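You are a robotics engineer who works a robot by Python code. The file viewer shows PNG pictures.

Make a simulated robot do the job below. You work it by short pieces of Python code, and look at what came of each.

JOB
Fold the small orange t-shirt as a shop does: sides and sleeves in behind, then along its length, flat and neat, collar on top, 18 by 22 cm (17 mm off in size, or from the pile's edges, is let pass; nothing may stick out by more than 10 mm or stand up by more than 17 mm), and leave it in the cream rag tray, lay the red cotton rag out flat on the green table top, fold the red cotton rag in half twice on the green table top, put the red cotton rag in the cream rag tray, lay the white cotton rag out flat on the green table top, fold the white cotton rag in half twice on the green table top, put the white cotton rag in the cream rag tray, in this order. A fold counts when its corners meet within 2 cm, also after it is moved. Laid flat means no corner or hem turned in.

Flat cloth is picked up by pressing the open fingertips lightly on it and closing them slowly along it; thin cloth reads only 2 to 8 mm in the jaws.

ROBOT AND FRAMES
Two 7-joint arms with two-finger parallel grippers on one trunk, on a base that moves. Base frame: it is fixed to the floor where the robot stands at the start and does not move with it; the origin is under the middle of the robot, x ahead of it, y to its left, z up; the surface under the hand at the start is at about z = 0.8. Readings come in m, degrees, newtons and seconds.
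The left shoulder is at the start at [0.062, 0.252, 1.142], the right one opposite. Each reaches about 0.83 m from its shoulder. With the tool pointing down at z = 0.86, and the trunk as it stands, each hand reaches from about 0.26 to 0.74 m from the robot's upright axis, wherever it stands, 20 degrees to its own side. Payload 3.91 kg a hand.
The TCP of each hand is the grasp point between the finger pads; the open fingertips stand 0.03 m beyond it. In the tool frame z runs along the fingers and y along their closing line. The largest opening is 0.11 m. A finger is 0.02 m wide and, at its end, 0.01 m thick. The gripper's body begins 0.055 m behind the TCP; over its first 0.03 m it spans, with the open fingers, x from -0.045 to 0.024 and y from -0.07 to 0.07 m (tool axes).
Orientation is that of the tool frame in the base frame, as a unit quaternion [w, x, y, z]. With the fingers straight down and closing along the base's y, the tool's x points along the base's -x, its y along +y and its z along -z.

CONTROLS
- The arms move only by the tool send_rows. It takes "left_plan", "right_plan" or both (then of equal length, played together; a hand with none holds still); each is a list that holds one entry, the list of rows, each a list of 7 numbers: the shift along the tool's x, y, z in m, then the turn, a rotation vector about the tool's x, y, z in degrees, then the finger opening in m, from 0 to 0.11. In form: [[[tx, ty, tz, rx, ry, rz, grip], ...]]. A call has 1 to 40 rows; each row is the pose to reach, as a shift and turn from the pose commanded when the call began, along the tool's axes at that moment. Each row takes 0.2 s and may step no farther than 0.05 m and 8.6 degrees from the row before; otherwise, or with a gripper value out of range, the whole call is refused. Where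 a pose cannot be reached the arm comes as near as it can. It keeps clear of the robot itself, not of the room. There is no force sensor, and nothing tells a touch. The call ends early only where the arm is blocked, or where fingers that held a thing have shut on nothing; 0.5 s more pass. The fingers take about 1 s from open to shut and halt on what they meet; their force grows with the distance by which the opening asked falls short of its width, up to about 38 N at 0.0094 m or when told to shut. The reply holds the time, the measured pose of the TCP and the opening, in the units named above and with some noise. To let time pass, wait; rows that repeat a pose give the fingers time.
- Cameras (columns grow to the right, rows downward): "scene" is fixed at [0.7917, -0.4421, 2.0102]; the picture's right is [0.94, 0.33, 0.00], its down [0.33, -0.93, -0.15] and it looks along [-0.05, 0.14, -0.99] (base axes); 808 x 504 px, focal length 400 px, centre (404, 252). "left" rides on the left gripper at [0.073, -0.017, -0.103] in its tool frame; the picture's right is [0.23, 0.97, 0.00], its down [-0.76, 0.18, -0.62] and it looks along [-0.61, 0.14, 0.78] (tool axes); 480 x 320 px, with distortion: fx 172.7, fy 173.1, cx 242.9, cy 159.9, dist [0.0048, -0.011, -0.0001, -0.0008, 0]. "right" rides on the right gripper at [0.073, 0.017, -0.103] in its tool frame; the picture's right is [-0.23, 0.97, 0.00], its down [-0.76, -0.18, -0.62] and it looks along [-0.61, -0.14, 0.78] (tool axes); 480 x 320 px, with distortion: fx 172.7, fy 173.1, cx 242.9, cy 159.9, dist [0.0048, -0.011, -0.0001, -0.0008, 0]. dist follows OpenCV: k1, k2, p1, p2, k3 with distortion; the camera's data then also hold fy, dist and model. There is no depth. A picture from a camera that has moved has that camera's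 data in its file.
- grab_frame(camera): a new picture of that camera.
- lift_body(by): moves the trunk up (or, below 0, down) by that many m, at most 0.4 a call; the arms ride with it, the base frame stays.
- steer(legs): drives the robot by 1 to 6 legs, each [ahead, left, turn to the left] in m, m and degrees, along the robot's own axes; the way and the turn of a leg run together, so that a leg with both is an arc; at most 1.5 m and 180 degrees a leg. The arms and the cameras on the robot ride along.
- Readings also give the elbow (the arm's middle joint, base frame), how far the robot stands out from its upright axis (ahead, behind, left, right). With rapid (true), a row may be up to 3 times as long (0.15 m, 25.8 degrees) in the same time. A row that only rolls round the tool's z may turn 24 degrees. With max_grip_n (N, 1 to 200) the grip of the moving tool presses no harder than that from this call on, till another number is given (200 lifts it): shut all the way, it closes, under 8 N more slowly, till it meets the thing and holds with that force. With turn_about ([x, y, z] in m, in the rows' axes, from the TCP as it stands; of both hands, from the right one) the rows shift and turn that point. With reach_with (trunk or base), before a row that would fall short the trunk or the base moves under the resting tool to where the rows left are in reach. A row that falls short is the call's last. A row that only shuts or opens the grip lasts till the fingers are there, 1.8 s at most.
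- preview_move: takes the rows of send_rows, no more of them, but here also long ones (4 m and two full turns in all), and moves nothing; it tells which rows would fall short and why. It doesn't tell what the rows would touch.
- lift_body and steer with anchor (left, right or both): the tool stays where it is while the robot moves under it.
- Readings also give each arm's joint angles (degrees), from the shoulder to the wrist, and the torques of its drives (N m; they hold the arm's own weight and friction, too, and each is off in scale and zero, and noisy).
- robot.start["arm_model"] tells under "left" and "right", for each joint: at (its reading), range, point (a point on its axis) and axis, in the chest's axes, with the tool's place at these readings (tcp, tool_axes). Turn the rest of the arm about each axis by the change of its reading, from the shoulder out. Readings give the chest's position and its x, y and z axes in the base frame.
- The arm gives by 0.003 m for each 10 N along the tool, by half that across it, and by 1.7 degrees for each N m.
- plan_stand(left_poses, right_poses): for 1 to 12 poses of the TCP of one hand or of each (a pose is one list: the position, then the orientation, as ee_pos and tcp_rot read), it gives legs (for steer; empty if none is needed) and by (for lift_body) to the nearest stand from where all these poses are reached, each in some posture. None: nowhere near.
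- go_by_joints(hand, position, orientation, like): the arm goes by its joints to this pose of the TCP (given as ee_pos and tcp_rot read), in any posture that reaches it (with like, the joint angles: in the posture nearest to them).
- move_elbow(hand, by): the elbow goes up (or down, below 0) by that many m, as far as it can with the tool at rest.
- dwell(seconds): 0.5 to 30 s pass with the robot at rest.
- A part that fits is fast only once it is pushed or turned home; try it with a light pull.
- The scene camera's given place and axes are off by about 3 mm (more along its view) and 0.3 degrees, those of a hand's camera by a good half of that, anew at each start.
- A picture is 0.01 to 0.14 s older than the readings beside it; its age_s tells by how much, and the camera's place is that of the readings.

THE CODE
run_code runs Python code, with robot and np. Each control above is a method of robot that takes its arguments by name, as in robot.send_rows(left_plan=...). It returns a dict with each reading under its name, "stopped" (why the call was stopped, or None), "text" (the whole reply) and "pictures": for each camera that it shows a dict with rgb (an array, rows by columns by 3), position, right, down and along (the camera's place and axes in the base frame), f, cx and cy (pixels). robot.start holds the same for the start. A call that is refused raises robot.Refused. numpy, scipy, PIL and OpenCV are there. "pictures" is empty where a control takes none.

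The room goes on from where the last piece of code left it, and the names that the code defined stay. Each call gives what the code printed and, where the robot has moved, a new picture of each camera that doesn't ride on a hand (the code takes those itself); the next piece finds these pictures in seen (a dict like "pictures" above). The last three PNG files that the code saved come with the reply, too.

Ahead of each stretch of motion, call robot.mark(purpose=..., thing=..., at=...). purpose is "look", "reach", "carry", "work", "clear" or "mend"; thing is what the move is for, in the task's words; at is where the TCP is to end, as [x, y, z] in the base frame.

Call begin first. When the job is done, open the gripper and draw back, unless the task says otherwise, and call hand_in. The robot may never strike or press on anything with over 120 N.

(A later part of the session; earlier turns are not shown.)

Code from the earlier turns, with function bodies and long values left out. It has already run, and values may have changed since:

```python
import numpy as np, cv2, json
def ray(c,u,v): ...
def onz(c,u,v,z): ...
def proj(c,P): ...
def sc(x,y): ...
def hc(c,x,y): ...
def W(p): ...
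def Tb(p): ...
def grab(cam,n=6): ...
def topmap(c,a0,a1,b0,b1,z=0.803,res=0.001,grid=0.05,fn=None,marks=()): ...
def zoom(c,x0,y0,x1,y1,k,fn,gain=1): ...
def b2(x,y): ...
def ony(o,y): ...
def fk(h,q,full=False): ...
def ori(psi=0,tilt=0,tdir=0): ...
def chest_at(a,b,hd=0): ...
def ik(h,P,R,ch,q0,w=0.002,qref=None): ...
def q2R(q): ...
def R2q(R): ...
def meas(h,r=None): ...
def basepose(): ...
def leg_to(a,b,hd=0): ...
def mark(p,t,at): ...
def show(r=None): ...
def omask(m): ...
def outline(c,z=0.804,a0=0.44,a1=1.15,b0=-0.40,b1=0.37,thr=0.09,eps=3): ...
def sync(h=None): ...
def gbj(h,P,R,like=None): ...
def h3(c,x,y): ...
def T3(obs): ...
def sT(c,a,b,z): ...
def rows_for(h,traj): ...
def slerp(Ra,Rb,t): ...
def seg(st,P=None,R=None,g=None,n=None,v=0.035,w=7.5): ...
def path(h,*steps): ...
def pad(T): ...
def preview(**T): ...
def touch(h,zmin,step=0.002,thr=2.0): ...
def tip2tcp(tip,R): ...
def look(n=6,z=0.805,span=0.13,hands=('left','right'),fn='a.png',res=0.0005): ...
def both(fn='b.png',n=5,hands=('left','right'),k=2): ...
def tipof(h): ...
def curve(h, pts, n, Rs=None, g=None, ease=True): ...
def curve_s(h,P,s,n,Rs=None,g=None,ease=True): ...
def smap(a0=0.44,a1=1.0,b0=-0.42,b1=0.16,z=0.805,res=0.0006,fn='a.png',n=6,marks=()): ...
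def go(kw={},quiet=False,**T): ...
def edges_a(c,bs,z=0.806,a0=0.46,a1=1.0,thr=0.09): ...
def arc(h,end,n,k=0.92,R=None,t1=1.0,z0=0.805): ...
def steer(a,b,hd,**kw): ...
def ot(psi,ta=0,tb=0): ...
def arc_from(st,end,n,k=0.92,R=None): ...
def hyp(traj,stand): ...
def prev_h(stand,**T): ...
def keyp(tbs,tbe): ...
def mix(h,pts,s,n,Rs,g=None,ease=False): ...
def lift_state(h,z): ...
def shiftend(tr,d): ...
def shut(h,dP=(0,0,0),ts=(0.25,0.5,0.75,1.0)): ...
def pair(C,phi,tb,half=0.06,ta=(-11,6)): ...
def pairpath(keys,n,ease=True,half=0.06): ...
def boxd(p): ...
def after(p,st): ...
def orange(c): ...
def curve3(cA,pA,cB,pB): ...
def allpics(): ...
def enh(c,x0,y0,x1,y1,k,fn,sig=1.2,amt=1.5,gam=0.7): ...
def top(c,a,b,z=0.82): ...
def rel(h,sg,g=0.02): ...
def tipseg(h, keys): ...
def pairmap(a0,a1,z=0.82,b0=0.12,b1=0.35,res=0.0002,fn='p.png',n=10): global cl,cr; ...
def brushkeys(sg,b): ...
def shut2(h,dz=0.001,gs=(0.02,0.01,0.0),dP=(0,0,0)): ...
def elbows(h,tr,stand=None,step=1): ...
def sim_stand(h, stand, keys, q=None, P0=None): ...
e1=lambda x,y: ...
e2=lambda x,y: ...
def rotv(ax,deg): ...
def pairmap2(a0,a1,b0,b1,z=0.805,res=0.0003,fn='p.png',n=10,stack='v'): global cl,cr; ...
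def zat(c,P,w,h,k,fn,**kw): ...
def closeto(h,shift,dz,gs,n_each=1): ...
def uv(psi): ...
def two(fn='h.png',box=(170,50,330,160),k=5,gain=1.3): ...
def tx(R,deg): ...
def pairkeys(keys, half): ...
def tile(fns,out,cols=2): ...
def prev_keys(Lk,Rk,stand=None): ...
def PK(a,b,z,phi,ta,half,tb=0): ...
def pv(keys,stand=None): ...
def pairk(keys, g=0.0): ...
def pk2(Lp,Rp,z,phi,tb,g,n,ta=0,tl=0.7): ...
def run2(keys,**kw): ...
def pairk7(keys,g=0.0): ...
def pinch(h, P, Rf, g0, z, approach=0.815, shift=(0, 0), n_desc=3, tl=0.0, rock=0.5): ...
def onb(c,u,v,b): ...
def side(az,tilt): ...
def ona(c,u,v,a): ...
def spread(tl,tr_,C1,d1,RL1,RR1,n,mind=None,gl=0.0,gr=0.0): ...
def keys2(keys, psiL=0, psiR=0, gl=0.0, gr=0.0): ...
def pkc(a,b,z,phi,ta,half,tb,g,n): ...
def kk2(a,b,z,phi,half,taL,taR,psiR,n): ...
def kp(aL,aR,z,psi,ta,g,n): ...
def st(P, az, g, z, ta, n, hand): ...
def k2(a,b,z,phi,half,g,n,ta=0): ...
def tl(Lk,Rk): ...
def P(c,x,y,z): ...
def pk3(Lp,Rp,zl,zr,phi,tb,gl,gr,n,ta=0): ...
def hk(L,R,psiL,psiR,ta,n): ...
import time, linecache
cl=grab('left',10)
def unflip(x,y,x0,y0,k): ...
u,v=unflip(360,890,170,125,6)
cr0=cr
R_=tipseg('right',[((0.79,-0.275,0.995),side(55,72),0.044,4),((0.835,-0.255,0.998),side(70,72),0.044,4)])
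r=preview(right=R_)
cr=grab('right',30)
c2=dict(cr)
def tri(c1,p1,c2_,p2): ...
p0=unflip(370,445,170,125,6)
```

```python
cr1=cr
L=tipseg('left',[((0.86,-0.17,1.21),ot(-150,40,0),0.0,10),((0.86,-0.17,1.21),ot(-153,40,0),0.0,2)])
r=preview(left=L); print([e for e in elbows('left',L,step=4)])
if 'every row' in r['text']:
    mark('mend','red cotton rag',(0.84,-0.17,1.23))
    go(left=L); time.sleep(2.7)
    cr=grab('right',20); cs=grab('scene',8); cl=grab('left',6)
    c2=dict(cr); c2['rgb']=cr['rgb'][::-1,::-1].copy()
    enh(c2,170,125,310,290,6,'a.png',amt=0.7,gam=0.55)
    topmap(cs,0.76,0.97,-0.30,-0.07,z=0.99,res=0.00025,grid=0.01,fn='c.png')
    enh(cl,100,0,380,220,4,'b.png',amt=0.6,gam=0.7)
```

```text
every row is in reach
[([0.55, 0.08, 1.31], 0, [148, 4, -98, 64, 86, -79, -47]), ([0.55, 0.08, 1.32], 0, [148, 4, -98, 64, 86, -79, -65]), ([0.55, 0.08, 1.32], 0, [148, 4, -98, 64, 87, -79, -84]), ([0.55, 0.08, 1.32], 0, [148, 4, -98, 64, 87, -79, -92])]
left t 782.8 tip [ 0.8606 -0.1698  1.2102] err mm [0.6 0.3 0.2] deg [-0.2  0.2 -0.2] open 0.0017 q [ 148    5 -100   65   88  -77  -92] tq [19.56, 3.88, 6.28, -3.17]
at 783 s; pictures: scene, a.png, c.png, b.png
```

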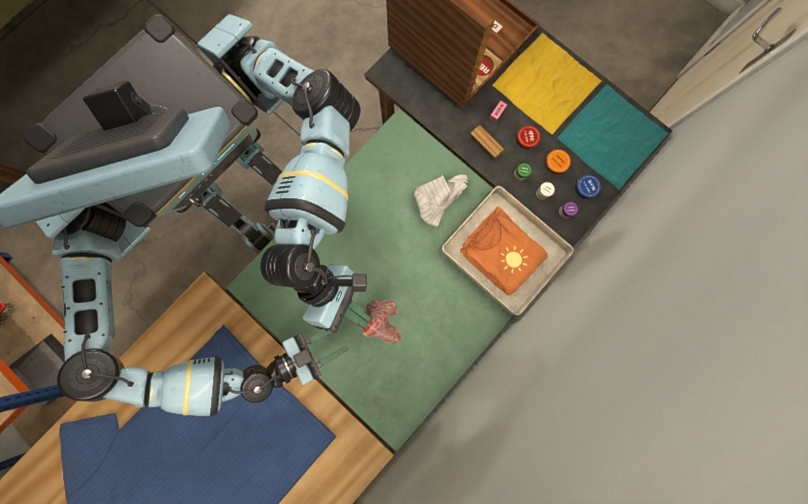

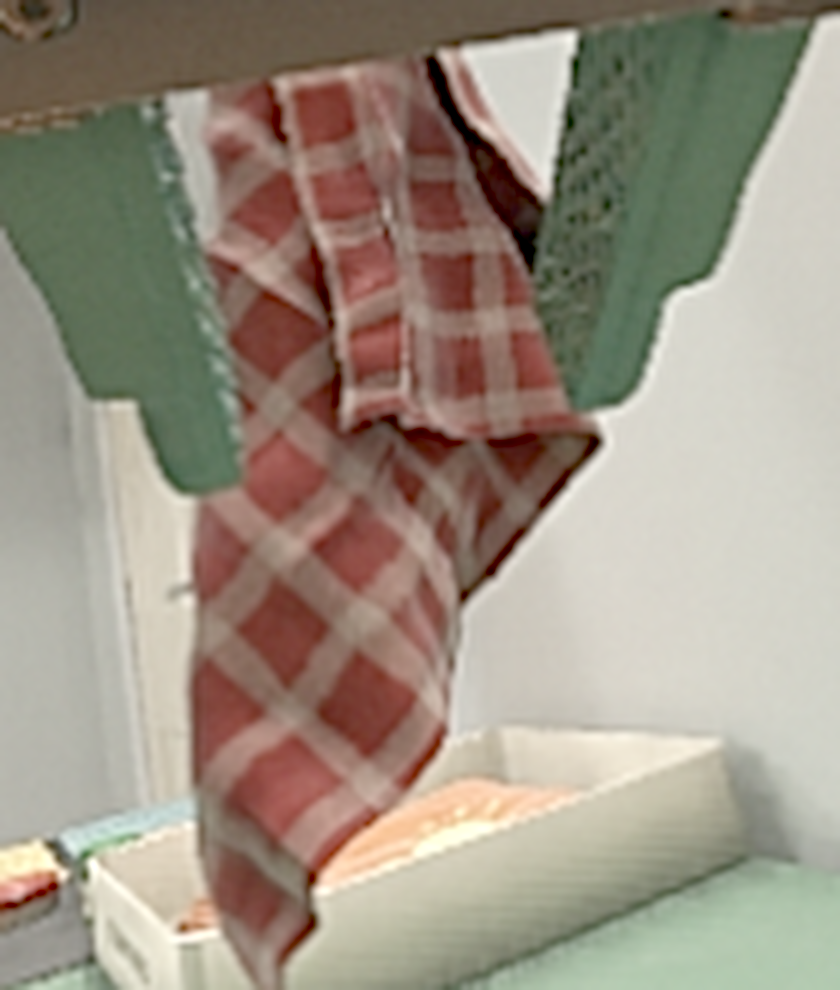

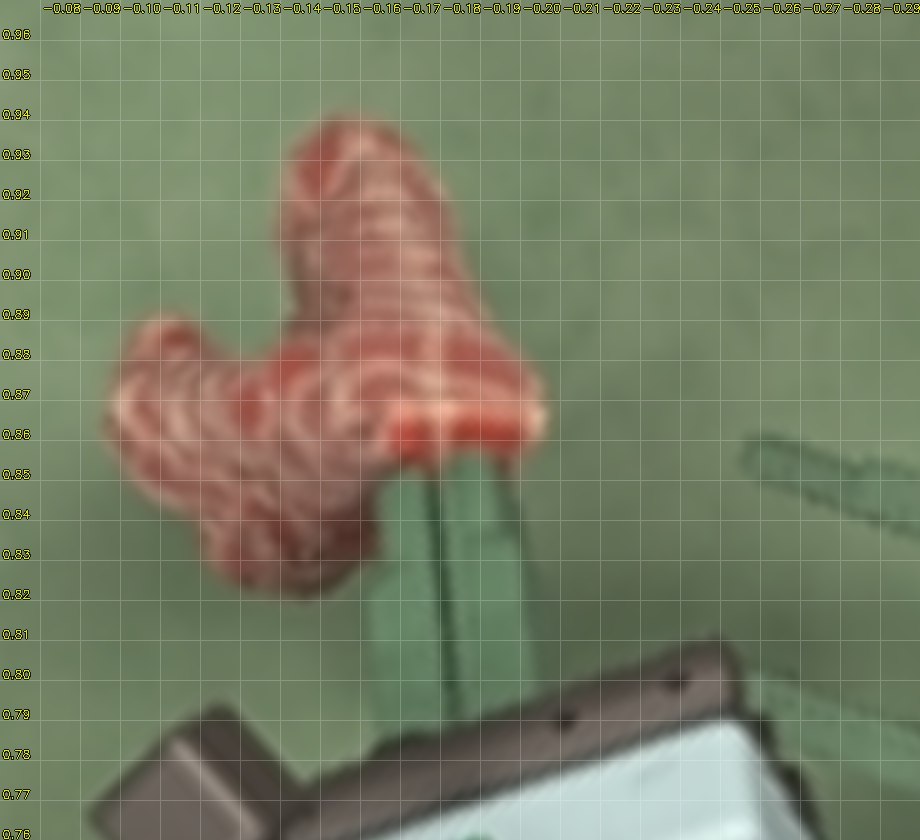

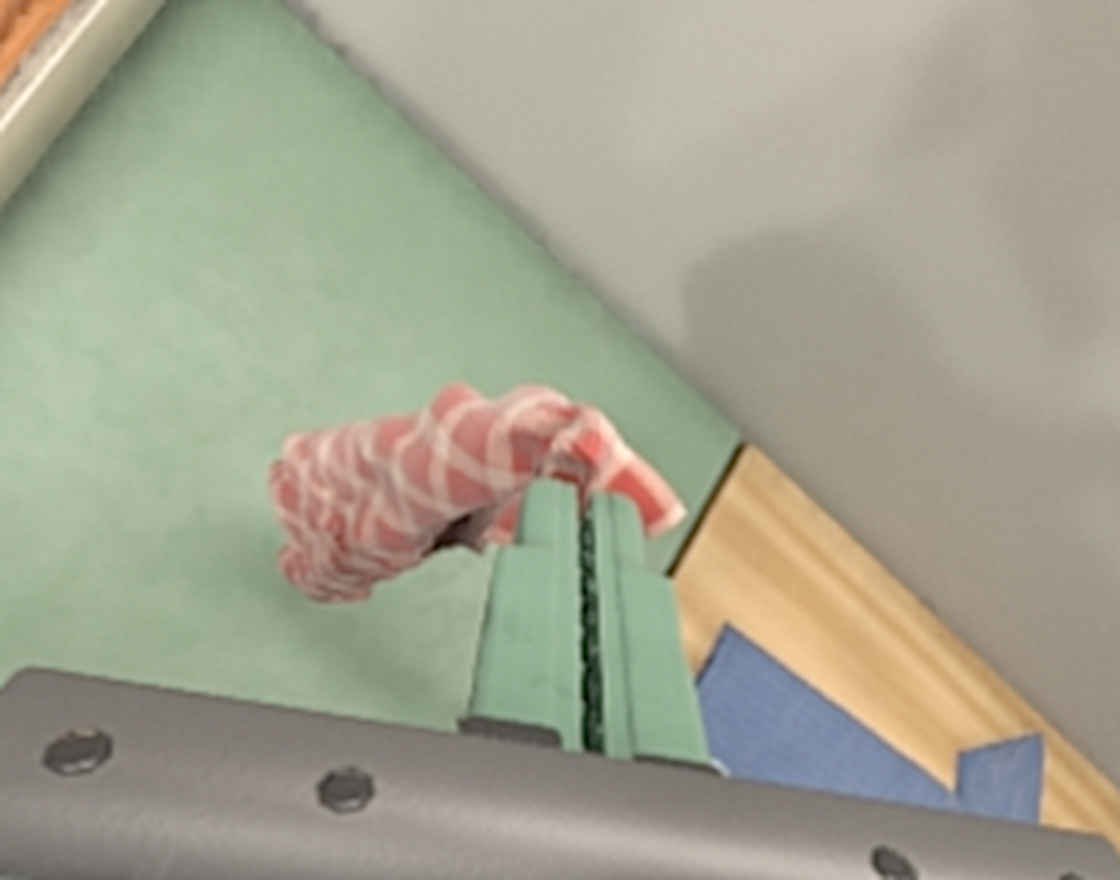

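```python
cl=grab('left',20); cr=grab('right',20)
enh(cl,185,105,255,160,13,'b.png',amt=0.6,gam=0.6)
c2=dict(cr); c2['rgb']=cr['rgb'][::-1,::-1].copy()
enh(c2,205,132,280,215,11,'a.png',amt=0.5,gam=0.6)
pl=(100+490.5/4-.5,545.5/4-.5)
for q in((345,428),(400,415),(600,435)):
    p=unflip(*q,170,125,6)
    print(q,tri(cl,pl,cr,p),[onb(cr,*p,b).round(3).tolist() for b in(-0.2,-0.19,-0.18,-0.17,-0.16)])
```

```text
(345, 428) (array([ 0.8692, -0.1988,  1.0074]), np.float64(0.0378)) [[0.849, -0.2, 1.001], [0.853, -0.19, 1.002], [0.857, -0.18, 1.004], [0.862, -0.17, 1.006], [0.866, -0.16, 1.007]]
(400, 415) (array([ 0.8749, -0.2012,  1.0062]), np.float64(0.0267)) [[0.861, -0.2, 1.002], [0.866, -0.19, 1.003], [0.871, -0.18, 1.005], [0.876, -0.17, 1.007], [0.881, -0.16, 1.008]]
(600, 435) (array([ 0.8929, -0.2149,  0.988 ]), np.float64(0.006)) [[0.907, -0.2, 0.991], [0.915, -0.19, 0.992], [0.922, -0.18, 0.993], [0.93, -0.17, 0.994], [0.937, -0.16, 0.995]]
at 783 s; pictures: b.png, a.png
```

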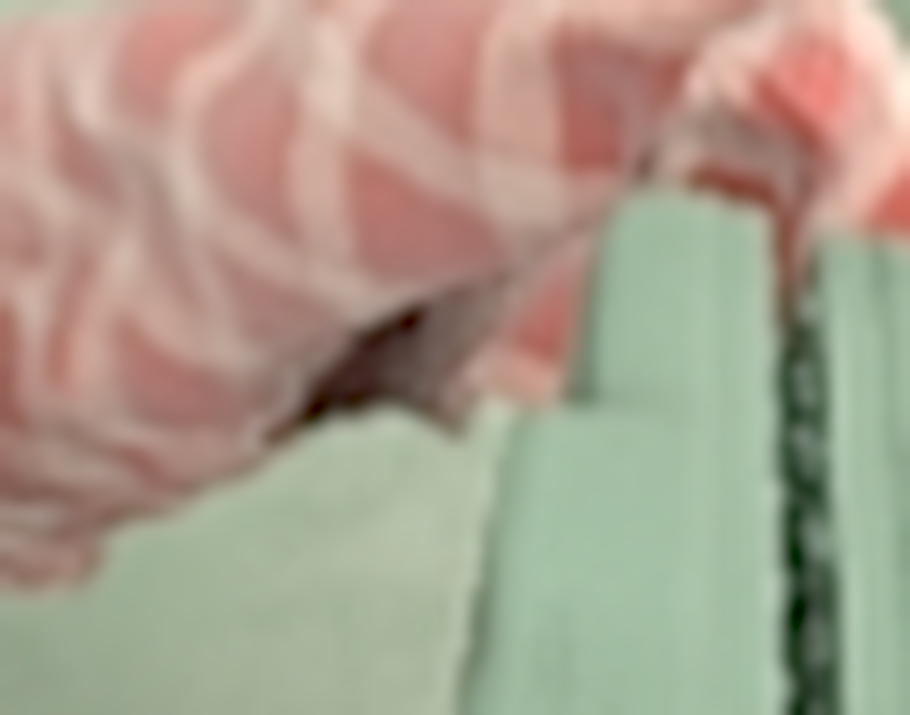

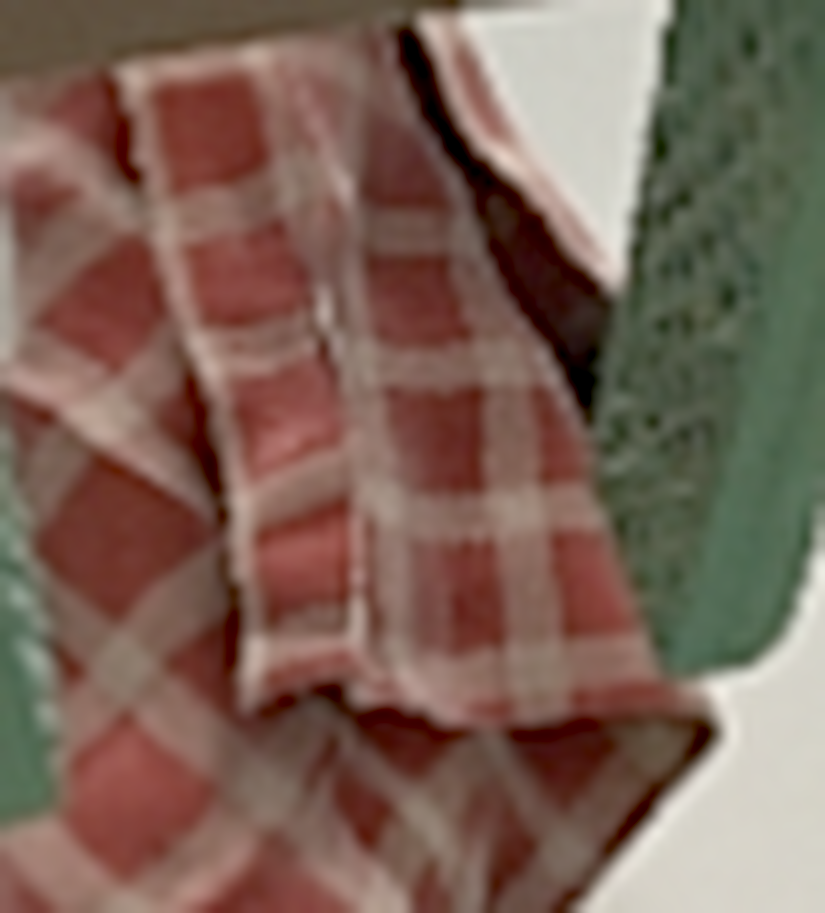

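```python
U=lambda x,y: unflip(x,y,205,132,11)
def depthfit(pts,per=0.0217):
    out=[]
    for b in np.arange(-0.22,-0.12,0.01):
        P=np.array([onb(cr,*U(*p),b) for p in pts]); d=np.linalg.norm(np.diff(P,axis=0),axis=1)
        out.append((round(b,3),P[-1].round(3).tolist(),(d*1000).round(1).tolist()))
    for o in out: print(o)
print('hem'); depthfit([(135,82),(175,222),(215,358),(243,515),(247,660)])
print('flap'); depthfit([(470,228),(500,365),(522,510),(540,665)])
print('bottom'); 
for p in [(247,705),(350,680),(400,690),(540,710),(715,725)]: print(p,[onb(cr,*U(*p),b).round(3).tolist() for b in(-0.19,-0.18,-0.17,-0.16,-0.15)])
for P in [(0.857,-0.18,1.004),(0.862,-0.17,1.006),(0.866,-0.16,1.007),(0.915,-0.19,0.992),(0.93,-0.17,0.994)]:
    p=np.ravel(proj(cl,W(np.array(P)))); print(P,((p-[185,105]+.5)*13).round())
```

```text
hem
(np.float64(-0.22), [0.841, -0.22, 1.002], [16.7, 15.5, 16.8, 14.6])
(np.float64(-0.21), [0.846, -0.21, 1.004], [17.7, 16.4, 17.8, 15.4])
(np.float64(-0.2), [0.85, -0.2, 1.006], [18.7, 17.4, 18.8, 16.3])
(np.float64(-0.19), [0.854, -0.19, 1.008], [19.7, 18.3, 19.8, 17.2])
(np.float64(-0.18), [0.859, -0.18, 1.01], [20.7, 19.2, 20.8, 18.0])
(np.float64(-0.17), [0.863, -0.17, 1.011], [21.7, 20.1, 21.8, 18.9])
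(np.float64(-0.16), [0.867, -0.16, 1.013], [22.7, 21.0, 22.8, 19.8])
(np.float64(-0.15), [0.872, -0.15, 1.015], [23.7, 22.0, 23.8, 20.6])
(np.float64(-0.14), [0.876, -0.14, 1.017], [24.7, 22.9, 24.8, 21.5])
(np.float64(-0.13), [0.88, -0.13, 1.019], [25.7, 23.8, 25.8, 22.4])
flap
(np.float64(-0.22), [0.873, -0.22, 0.997], [16.6, 16.6, 16.7])
(np.float64(-0.21), [0.879, -0.21, 0.999], [17.6, 17.6, 17.7])
(np.float64(-0.2), [0.886, -0.2, 1.0], [18.6, 18.6, 18.6])
(np.float64(-0.19), [0.892, -0.19, 1.002], [19.6, 19.6, 19.6])
(np.float64(-0.18), [0.898, -0.18, 1.004], [20.6, 20.6, 20.6])
(np.float64(-0.17), [0.904, -0.17, 1.005], [21.6, 21.5, 21.6])
(np.float64(-0.16), [0.911, -0.16, 1.007], [22.6, 22.5, 22.6])
(np.float64(-0.15), [0.917, -0.15, 1.008], [23.5, 23.5, 23.6])
(np.float64(-0.14), [0.923, -0.14, 1.01], [24.5, 24.5, 24.6])
(np.float64(-0.13), [0.929, -0.13, 1.012], [25.5, 25.5, 25.6])
bottom
(247, 705) [[0.853, -0.19, 1.003], [0.857, -0.18, 1.004], [0.862, -0.17, 1.006], [0.866, -0.16, 1.008], [0.87, -0.15, 1.009]]
(350, 680) [[0.866, -0.19, 1.004], [0.871, -0.18, 1.005], [0.876, -0.17, 1.007], [0.881, -0.16, 1.009], [0.886, -0.15, 1.01]]
(400, 690) [[0.872, -0.19, 1.002], [0.878, -0.18, 1.003], [0.883, -0.17, 1.005], [0.888, -0.16, 1.006], [0.893, -0.15, 1.008]]
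(540, 710) [[0.89, -0.19, 0.997], [0.896, -0.18, 0.998], [0.903, -0.17, 0.999], [0.909, -0.16, 1.001], [0.915, -0.15, 1.002]]
(715, 725) [[0.915, -0.19, 0.991], [0.922, -0.18, 0.992], [0.929, -0.17, 0.993], [0.937, -0.16, 0.995], [0.944, -0.15, 0.996]]
(0.857, -0.18, 1.004) [233. 470.]
(0.862, -0.17, 1.006) [196. 405.]
(0.866, -0.16, 1.007) [152. 344.]
(0.915, -0.19, 0.992) [459. 200.]
(0.93, -0.17, 0.994) [407.  44.]
at 783 s; pictures: none, as the robot has not moved
```

```python
am=robot.start['arm_model']['left']
print(am if not isinstance(am,dict) else {k:(v if k!='joints' else [j['range'] for j in v]) for k,v in am.items()})
cs=grab('scene',20); topmap(cs,0.84,0.96,-0.22,-0.10,z=0.99,res=0.00013,grid=0.01,fn='c.png')
L=tipseg('left',[((0.85,-0.17,1.21),ot(-220,38,0),0.0,12)])
r=preview(left=L); print([e for e in elbows('left',L,step=4)])
```

```text
{'at': [138.07, 21.08, -89.33, 89.05, -69.78, 98.22, -110.78], 'range': [[-66.0, 170.0], [-23.0, 147.0], [-147.0, 147.0], [2.0, 144.0], [-164.0, 164.0], [-115.0, 115.0], [-172.0, 172.0]], 'point': [[0.02, 0.182, 0.0], [0.02, 0.252, 0.0], [0.0823, 0.2879, 0.0693], [0.2345, 0.3437, 0.2393], [0.2768, 0.2639, 0.2882], [0.3274, 0.0702, 0.3481], [0.352, 0.0699, 0.2989]], 'axis': [[0.0, -1.0, 0.0], [-0.744, 0.0, 0.6682], [-0.6235, -0.3597, -0.6942], [0.7467, -0.0109, -0.6651], [-0.242, 0.9269, -0.2868], [0.8395, 0.3483, 0.4171], [-0.447, 0.0059, 0.8945]], 'slides': [False, False, False, False, False, False, False], 'tcp': [0.4123, 0.0691, 0.1781], 'tool_axes': [[-0.8945, 0.007, -0.447], [0.0089, 1.0, -0.0022], [0.447, -0.0059, -0.8945]]}
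every row is in reach
[([0.55, 0.08, 1.32], 0, [149, 4, -99, 64, 88, -78, -97]), ([0.54, 0.08, 1.32], 0, [149, 4, -99, 65, 89, -78, -120]), ([0.54, 0.08, 1.32], 0, [149, 4, -99, 65, 89, -79, -142]), ([0.54, 0.08, 1.32], 0, [149, 4, -99, 65, 90, -79, -159])]
at 783 s; pictures: scene, c.png
```

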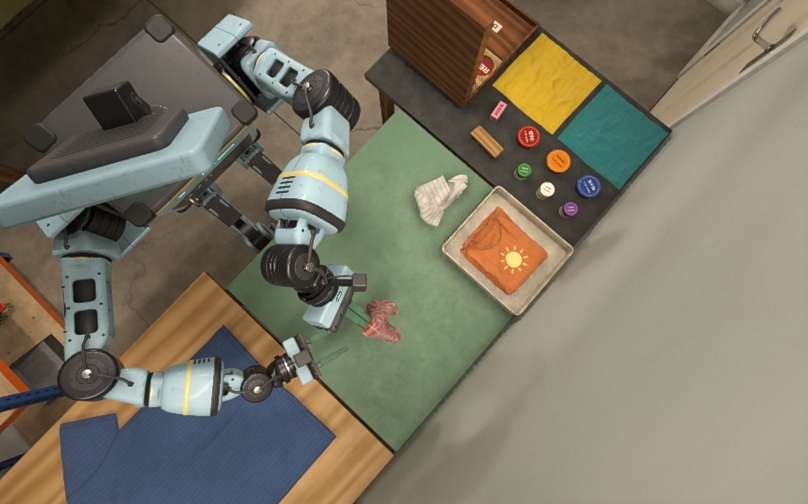

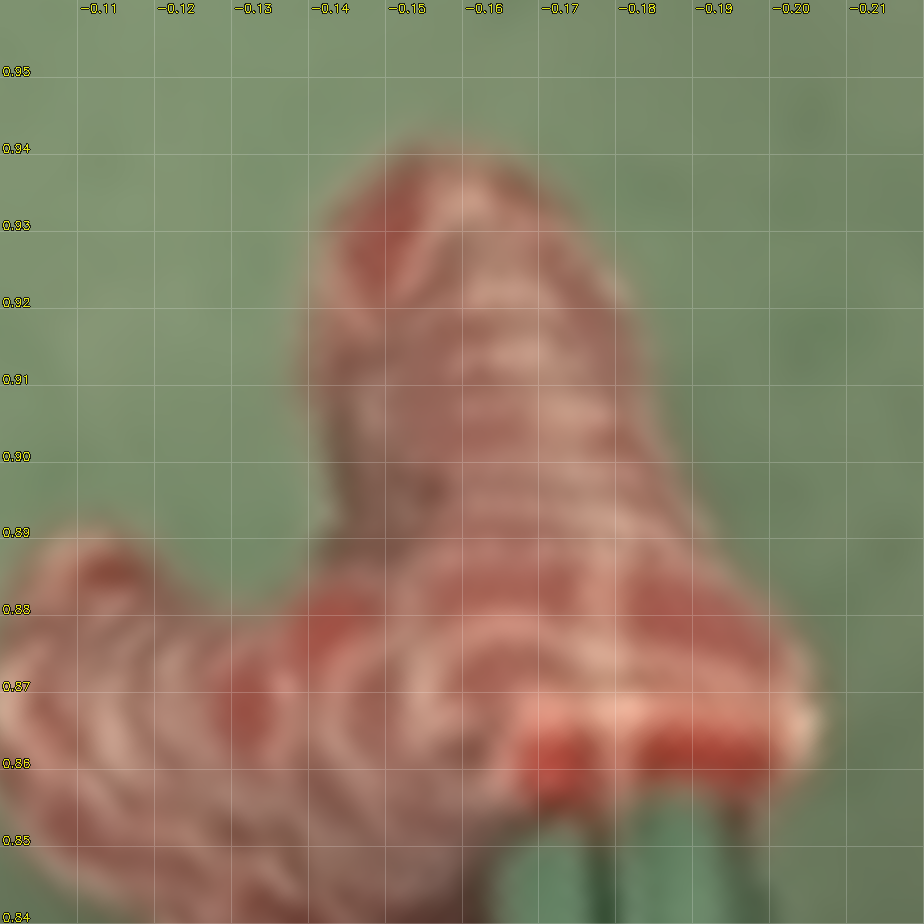

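```python
L=tipseg('left',[((0.83,-0.15,1.21),ot(-215,38,0),0.0,12),((0.83,-0.15,1.21),ot(-218,38,0),0.0,2)])
R_=tipseg('right',[((0.875,-0.275,1.0),side(100,72),0.044,12)])
r=preview(left=L,right=R_); print([e for e in elbows('right',R_,step=4)])
if 'every row' in r['text']:
    mark('mend','red cotton rag',(0.88,-0.30,1.01))
    go(left=L,right=R_); time.sleep(2.7)
    cr=grab('right',20); cs=grab('scene',8); cl=grab('left',6)
    c2=dict(cr); c2['rgb']=cr['rgb'][::-1,::-1].copy()
    enh(c2,170,125,310,290,6,'a.png',amt=0.7,gam=0.55)
    topmap(cs,0.76,0.95,-0.30,-0.07,z=0.99,res=0.00025,grid=0.01,fn='c.png')
    enh(cl,100,0,380,220,4,'b.png',amt=0.6,gam=0.7)
```

```text
right hand would fall short: row 12, 13, 14 (row 12: the arm is stretched; short by 0.007 m and 3.0 degrees; the last pose is in reach with the trunk moved by -0.05 m; with reach_with the robot looks for a place from which the rows are in reach)
[([0.54, -0.61, 1.19], 0, [130, 39, -125, 83, 20, 33, 72]), ([0.56, -0.57, 1.18], 0, [127, 32, -127, 66, 17, 52, 74]), ([0.58, -0.52, 1.15], 0, [121, 23, -126, 43, 16, 74, 75]), ([0.59, -0.45, 1.1], 7, [113, 10, -126, 11, 15, 95, 77])]
at 783 s; pictures: scene
```

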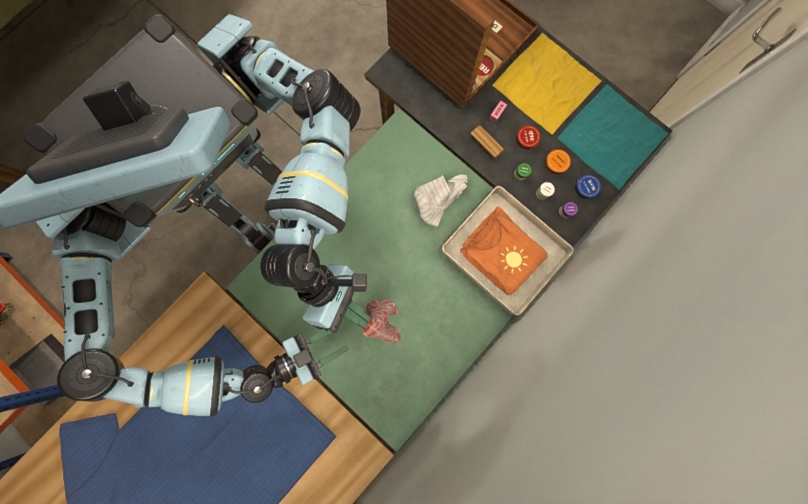

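```python
L=tipseg('left',[((0.79,-0.15,1.21),ot(-215,36,0),0.0,12),((0.79,-0.15,1.21),ot(-218,36,0),0.0,2)])
R_=tipseg('right',[((0.83,-0.28,1.0),side(100,72),0.044,10)])
r=preview(left=L,right=R_); print([e for e in elbows('right',R_,step=4)],[e for e in elbows('left',L,step=6)])
if 'every row' in r['text']:
    mark('mend','red cotton rag',(0.835,-0.305,1.01))
    go(left=L,right=R_); time.sleep(2.7)
    cr=grab('right',20); cs=grab('scene',8); cl=grab('left',6)
    c2=dict(cr); c2['rgb']=cr['rgb'][::-1,::-1].copy()
    enh(c2,170,125,310,290,6,'a.png',amt=0.7,gam=0.55)
    topmap(cs,0.72,0.91,-0.30,-0.07,z=0.99,res=0.00025,grid=0.01,fn='c.png')
    enh(cl,100,0,380,220,4,'b.png',amt=0.6,gam=0.7)
```

```text
every row is in reach
[([0.53, -0.61, 1.19], 0, [130, 39, -126, 84, 20, 33, 72]), ([0.55, -0.58, 1.18], 0, [128, 34, -127, 70, 16, 53, 73]), ([0.57, -0.55, 1.17], 0, [124, 27, -127, 52, 14, 74, 73]), ([0.58, -0.54, 1.16], 0, [123, 25, -127, 47, 13, 79, 72])] [([0.54, 0.08, 1.32], 0, [149, 5, -99, 66, 88, -78, -96]), ([0.54, 0.11, 1.33], 0, [151, 9, -98, 75, 90, -81, -123]), ([0.53, 0.13, 1.34], 0, [153, 12, -97, 82, 92, -83, -147]), ([0.53, 0.13, 1.34], 0, [153, 12, -97, 82, 92, -83, -149])]
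left t 786.1 tip [ 0.7905 -0.1496  1.2101] err mm [0.5 0.4 0.1] deg [-0.2 -0.   0.1] open 0.0017 q [ 152   12  -98   82   92  -82 -148] tq [17.86, 2.47, 6.53, -4.01]
right t 786.1 tip [ 0.8299 -0.2799  1.0006] err mm [-0.1  0.2  0.6] deg [-0.  -0.1  0.1] open 0.0442 q [ 121   24 -126   45   13   80   72] tq [17.55, 0.15, 5.29, -3.25]
at 788 s; pictures: scene, a.png, c.png, b.png
```

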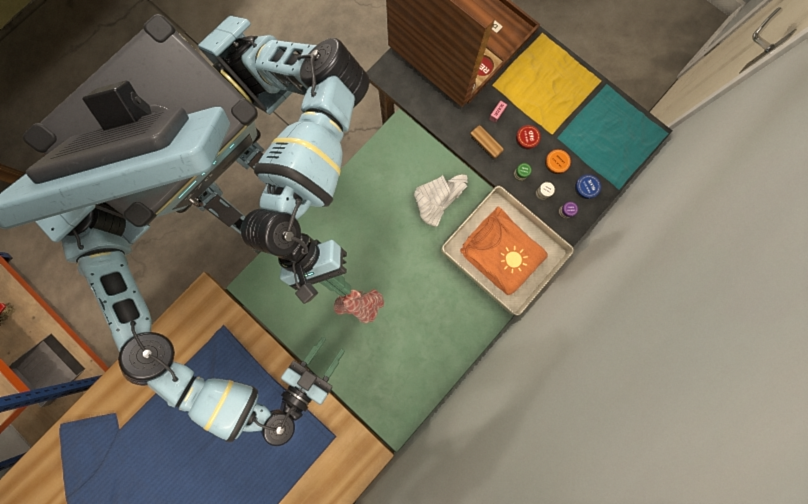

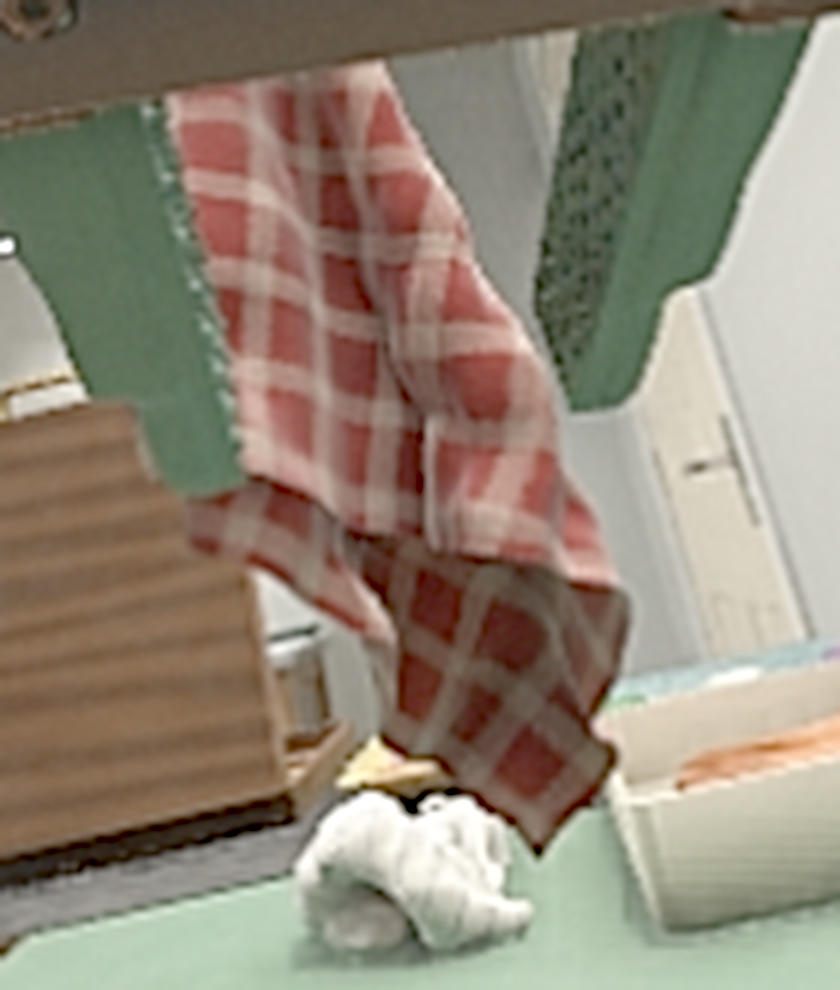

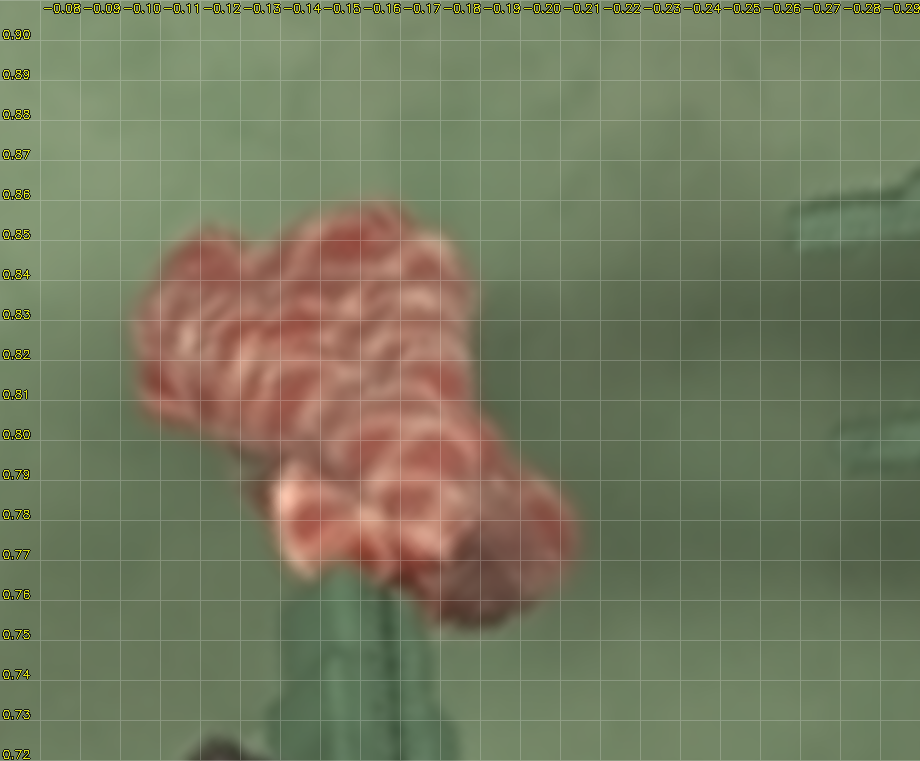

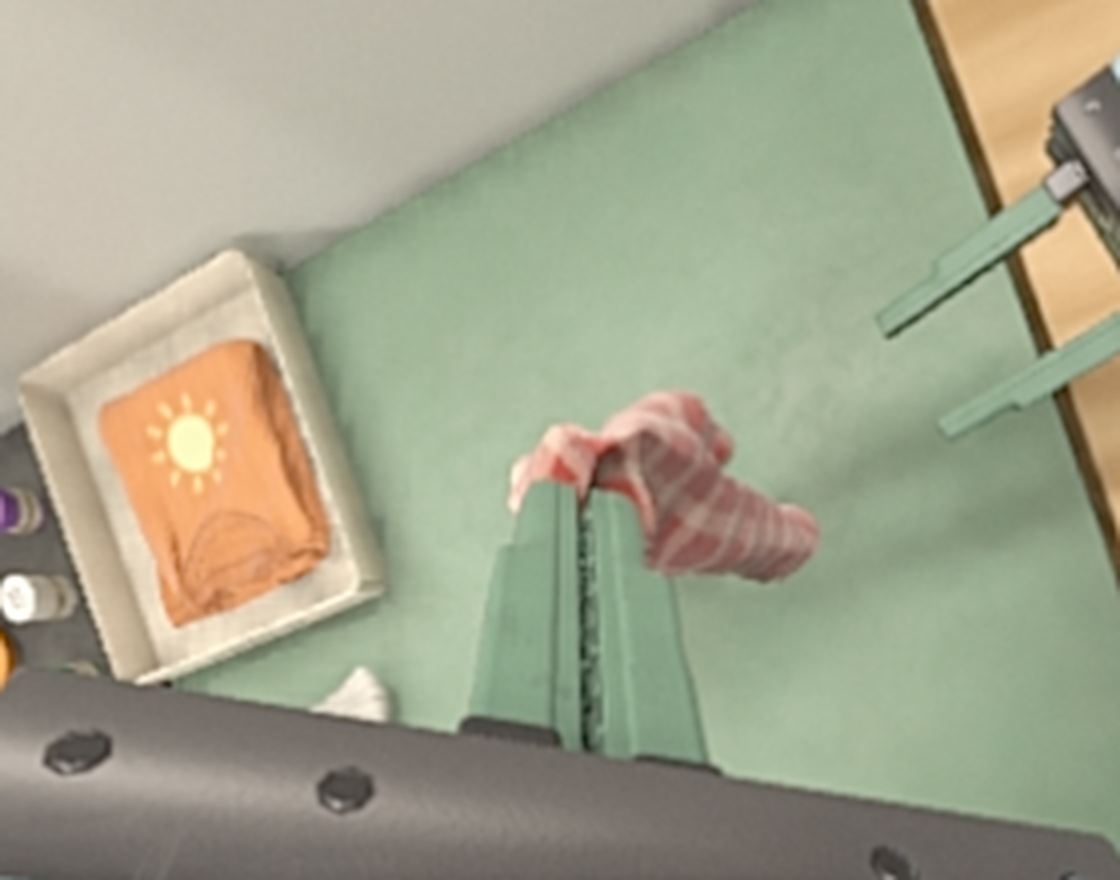

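```python
cr2=cr
R_=tipseg('right',[((0.765,-0.255,1.0),side(80,72),0.044,6)])
r=preview(right=R_)
if 'every row' in r['text']:
    mark('mend','red cotton rag',(0.76,-0.28,1.01))
    go(right=R_); time.sleep(1.0)
    cr=grab('right',20); cs=grab('scene',12); cl=grab('left',12)
    c2=dict(cr); c2['rgb']=cr['rgb'][::-1,::-1].copy()
    enh(c2,190,125,300,260,7,'a.png',amt=0.7,gam=0.55)
    topmap(cs,0.72,0.86,-0.27,-0.12,z=0.99,res=0.00017,grid=0.01,fn='c.png')
    enh(cl,235,85,345,175,9,'b.png',amt=0.6,gam=0.7)
```

```text
every row is in reach
right t 789.3 tip [ 0.7644 -0.2551  1.0002] err mm [-0.5 -0.1  0.2] deg [-0.1  0.   0. ] open 0.0442 q [ 128   46 -122   96   10   32   75] tq [13.66, -1.84, 7.66, -2.09]
at 789 s; pictures: scene, a.png, c.png, b.png
```

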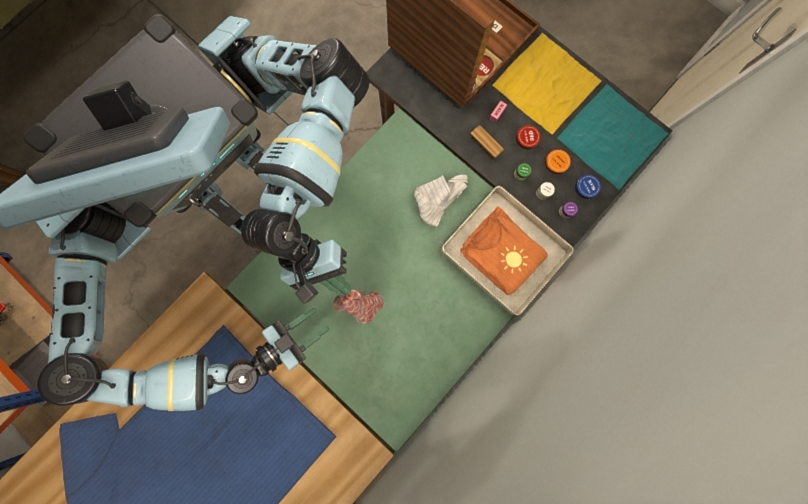

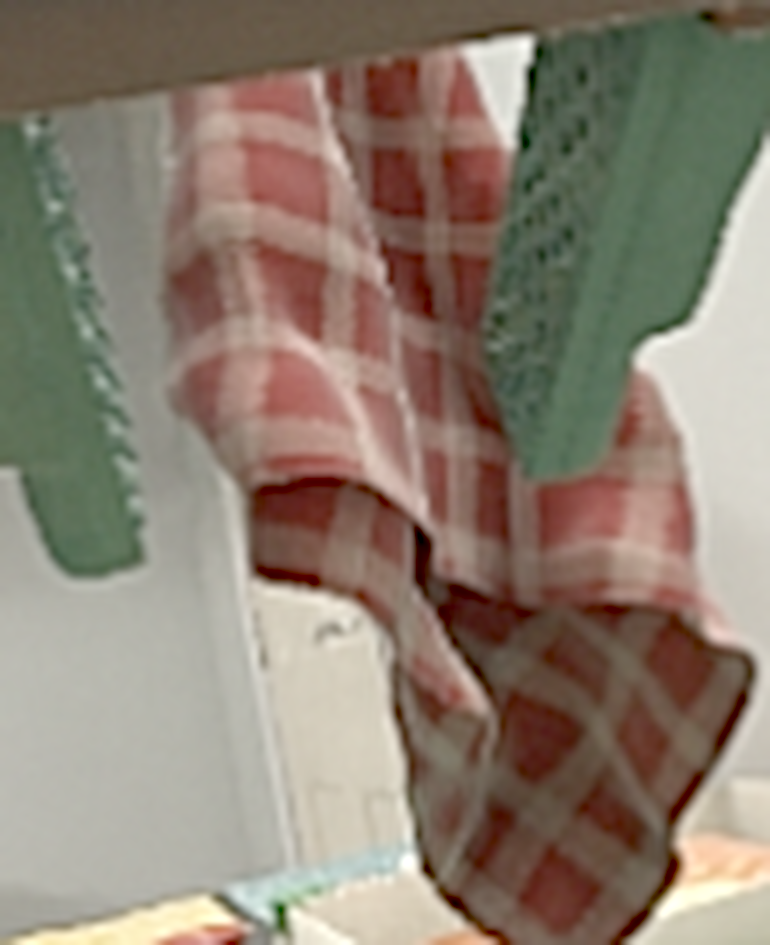

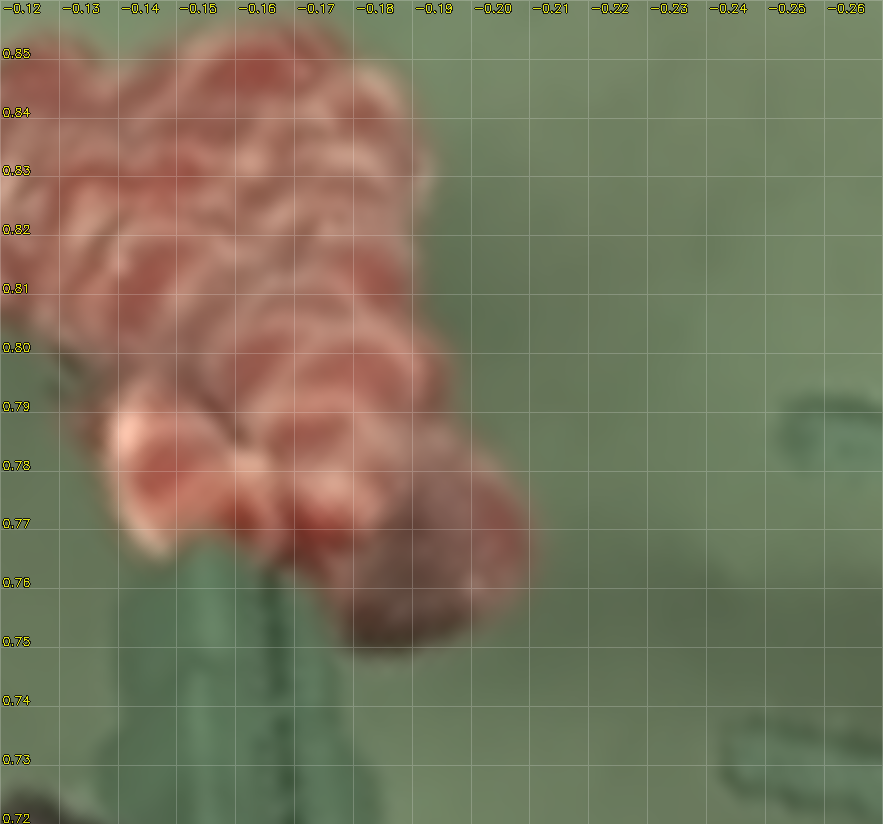

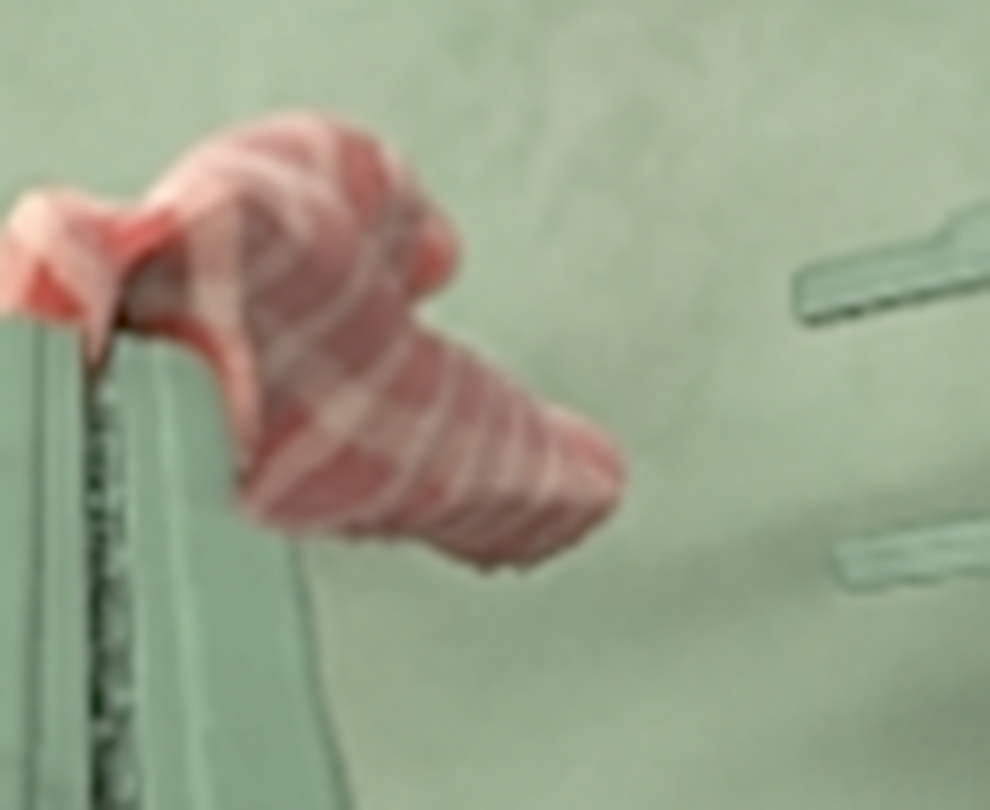

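```python
cr=grab('right',30)
c2=dict(cr); c2['rgb']=cr['rgb'][::-1,::-1].copy()
enh(c2,205,150,265,225,13,'a.png',amt=0.5,gam=0.6)
c3=dict(cr2); c3['rgb']=cr2['rgb'][::-1,::-1].copy()
enh(c3,190,160,250,235,13,'b.png',amt=0.5,gam=0.6)
A_=lambda x,y: unflip(x,y,170,125,6); B_=lambda x,y: unflip(x,y,190,125,7)
for nm,p,q in(('inner bend',(188,545),(252,575)),('hem dip',(345,530),(430,580)),('right bend',(625,590),(750,660)),('outer',(250,478),(340,480)),('mid bend',(385,635),(485,715))):
    print(nm,tri(cr2,A_(*p),cr,B_(*q)))
for q in((172,395),(255,485),(340,480),(420,520)):
    print(q,[onb(cr,*B_(*q),b).round(3).tolist() for b in(-0.22,-0.21,-0.2,-0.19,-0.18)])
```

```text
inner bend (array([ 0.7682, -0.1824,  0.9918]), np.float64(0.001))
hem dip (array([ 0.8037, -0.1735,  0.9863]), np.float64(0.0013))
right bend (array([ 0.8638, -0.1755,  0.9592]), np.float64(0.002))
outer (array([ 0.7862, -0.1879,  1.0036]), np.float64(0.0028))
mid bend (array([ 0.808 , -0.1732,  0.9613]), np.float64(0.0021))
(172, 395) [[0.753, -0.22, 1.017], [0.755, -0.21, 1.02], [0.757, -0.2, 1.022], [0.759, -0.19, 1.025], [0.76, -0.18, 1.027]]
(255, 485) [[0.763, -0.22, 1.002], [0.766, -0.21, 1.003], [0.768, -0.2, 1.005], [0.77, -0.19, 1.007], [0.772, -0.18, 1.008]]
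(340, 480) [[0.777, -0.22, 1.0], [0.78, -0.21, 1.002], [0.783, -0.2, 1.003], [0.786, -0.19, 1.005], [0.789, -0.18, 1.006]]
(420, 520) [[0.788, -0.22, 0.992], [0.791, -0.21, 0.993], [0.795, -0.2, 0.994], [0.799, -0.19, 0.995], [0.802, -0.18, 0.996]]
at 789 s; pictures: a.png, b.png
```

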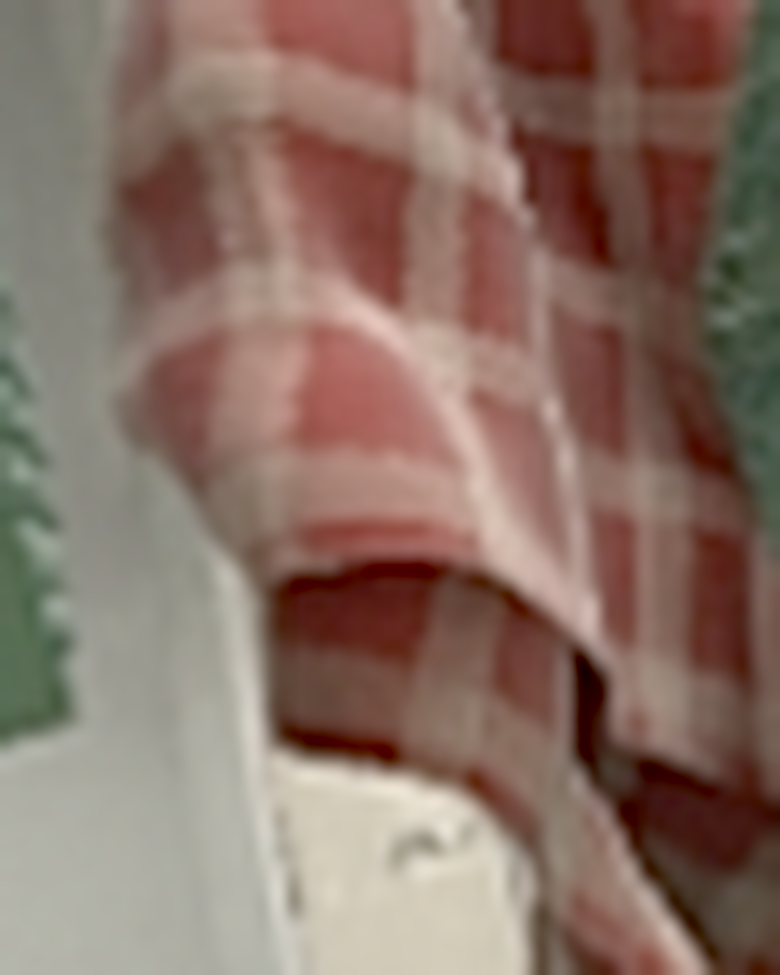

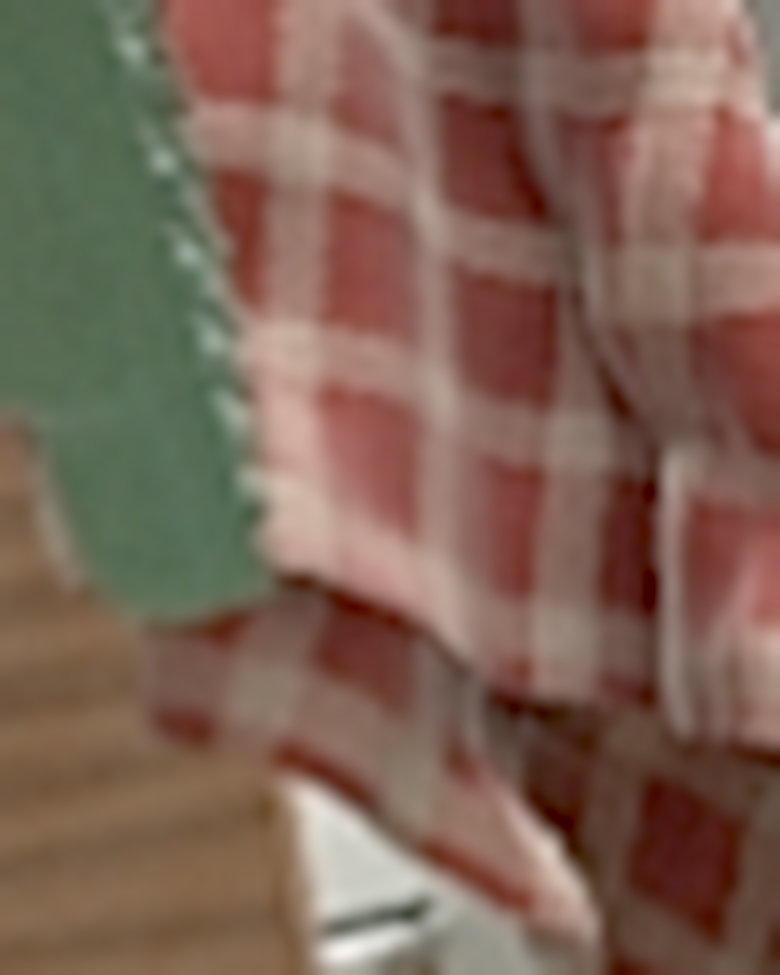

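```python
X_=np.array([0.774,-0.211,1.019]); Rr=side(80,72); z=Rr[:,2]
mark('mend','red cotton rag',X_-0.01*z)
R_=tipseg('right',[(X_-0.022*z,Rr,0.046,2),(X_+0.015*z,Rr,0.046,3)])
R_+=[[R_[-1][0]+z*0.0008*(i+1),Rr,g] for i,g in enumerate([0.037,0.028,0.02,0.012,0.0,0.0])]; R_.append(R_[-1])
r=preview(right=R_)
if 'every row' in r['text']:
    go(right=R_)
    cr=grab('right',8); cs=grab('scene',8); cl=grab('left',8)
    c2=dict(cr); c2['rgb']=cr['rgb'][::-1,::-1].copy()
    enh(c2,180,125,300,260,7,'a.png',amt=0.7,gam=0.55)
    topmap(cs,0.72,0.86,-0.27,-0.12,z=0.99,res=0.00017,grid=0.01,fn='c.png')
    enh(cl,235,85,345,175,9,'b.png',amt=0.6,gam=0.7)
```

```text
every row is in reach
right t 793.6 tip [ 0.7777 -0.1922  1.0135] err mm [0.6 0.2 0.6] deg [-0.1  0.1  0.3] open 0.0026 q [ 128   38 -119   93   12   28   77] tq [14.8, -1.2, 8.03, -1.56]
at 794 s; pictures: scene, a.png, c.png, b.png
```

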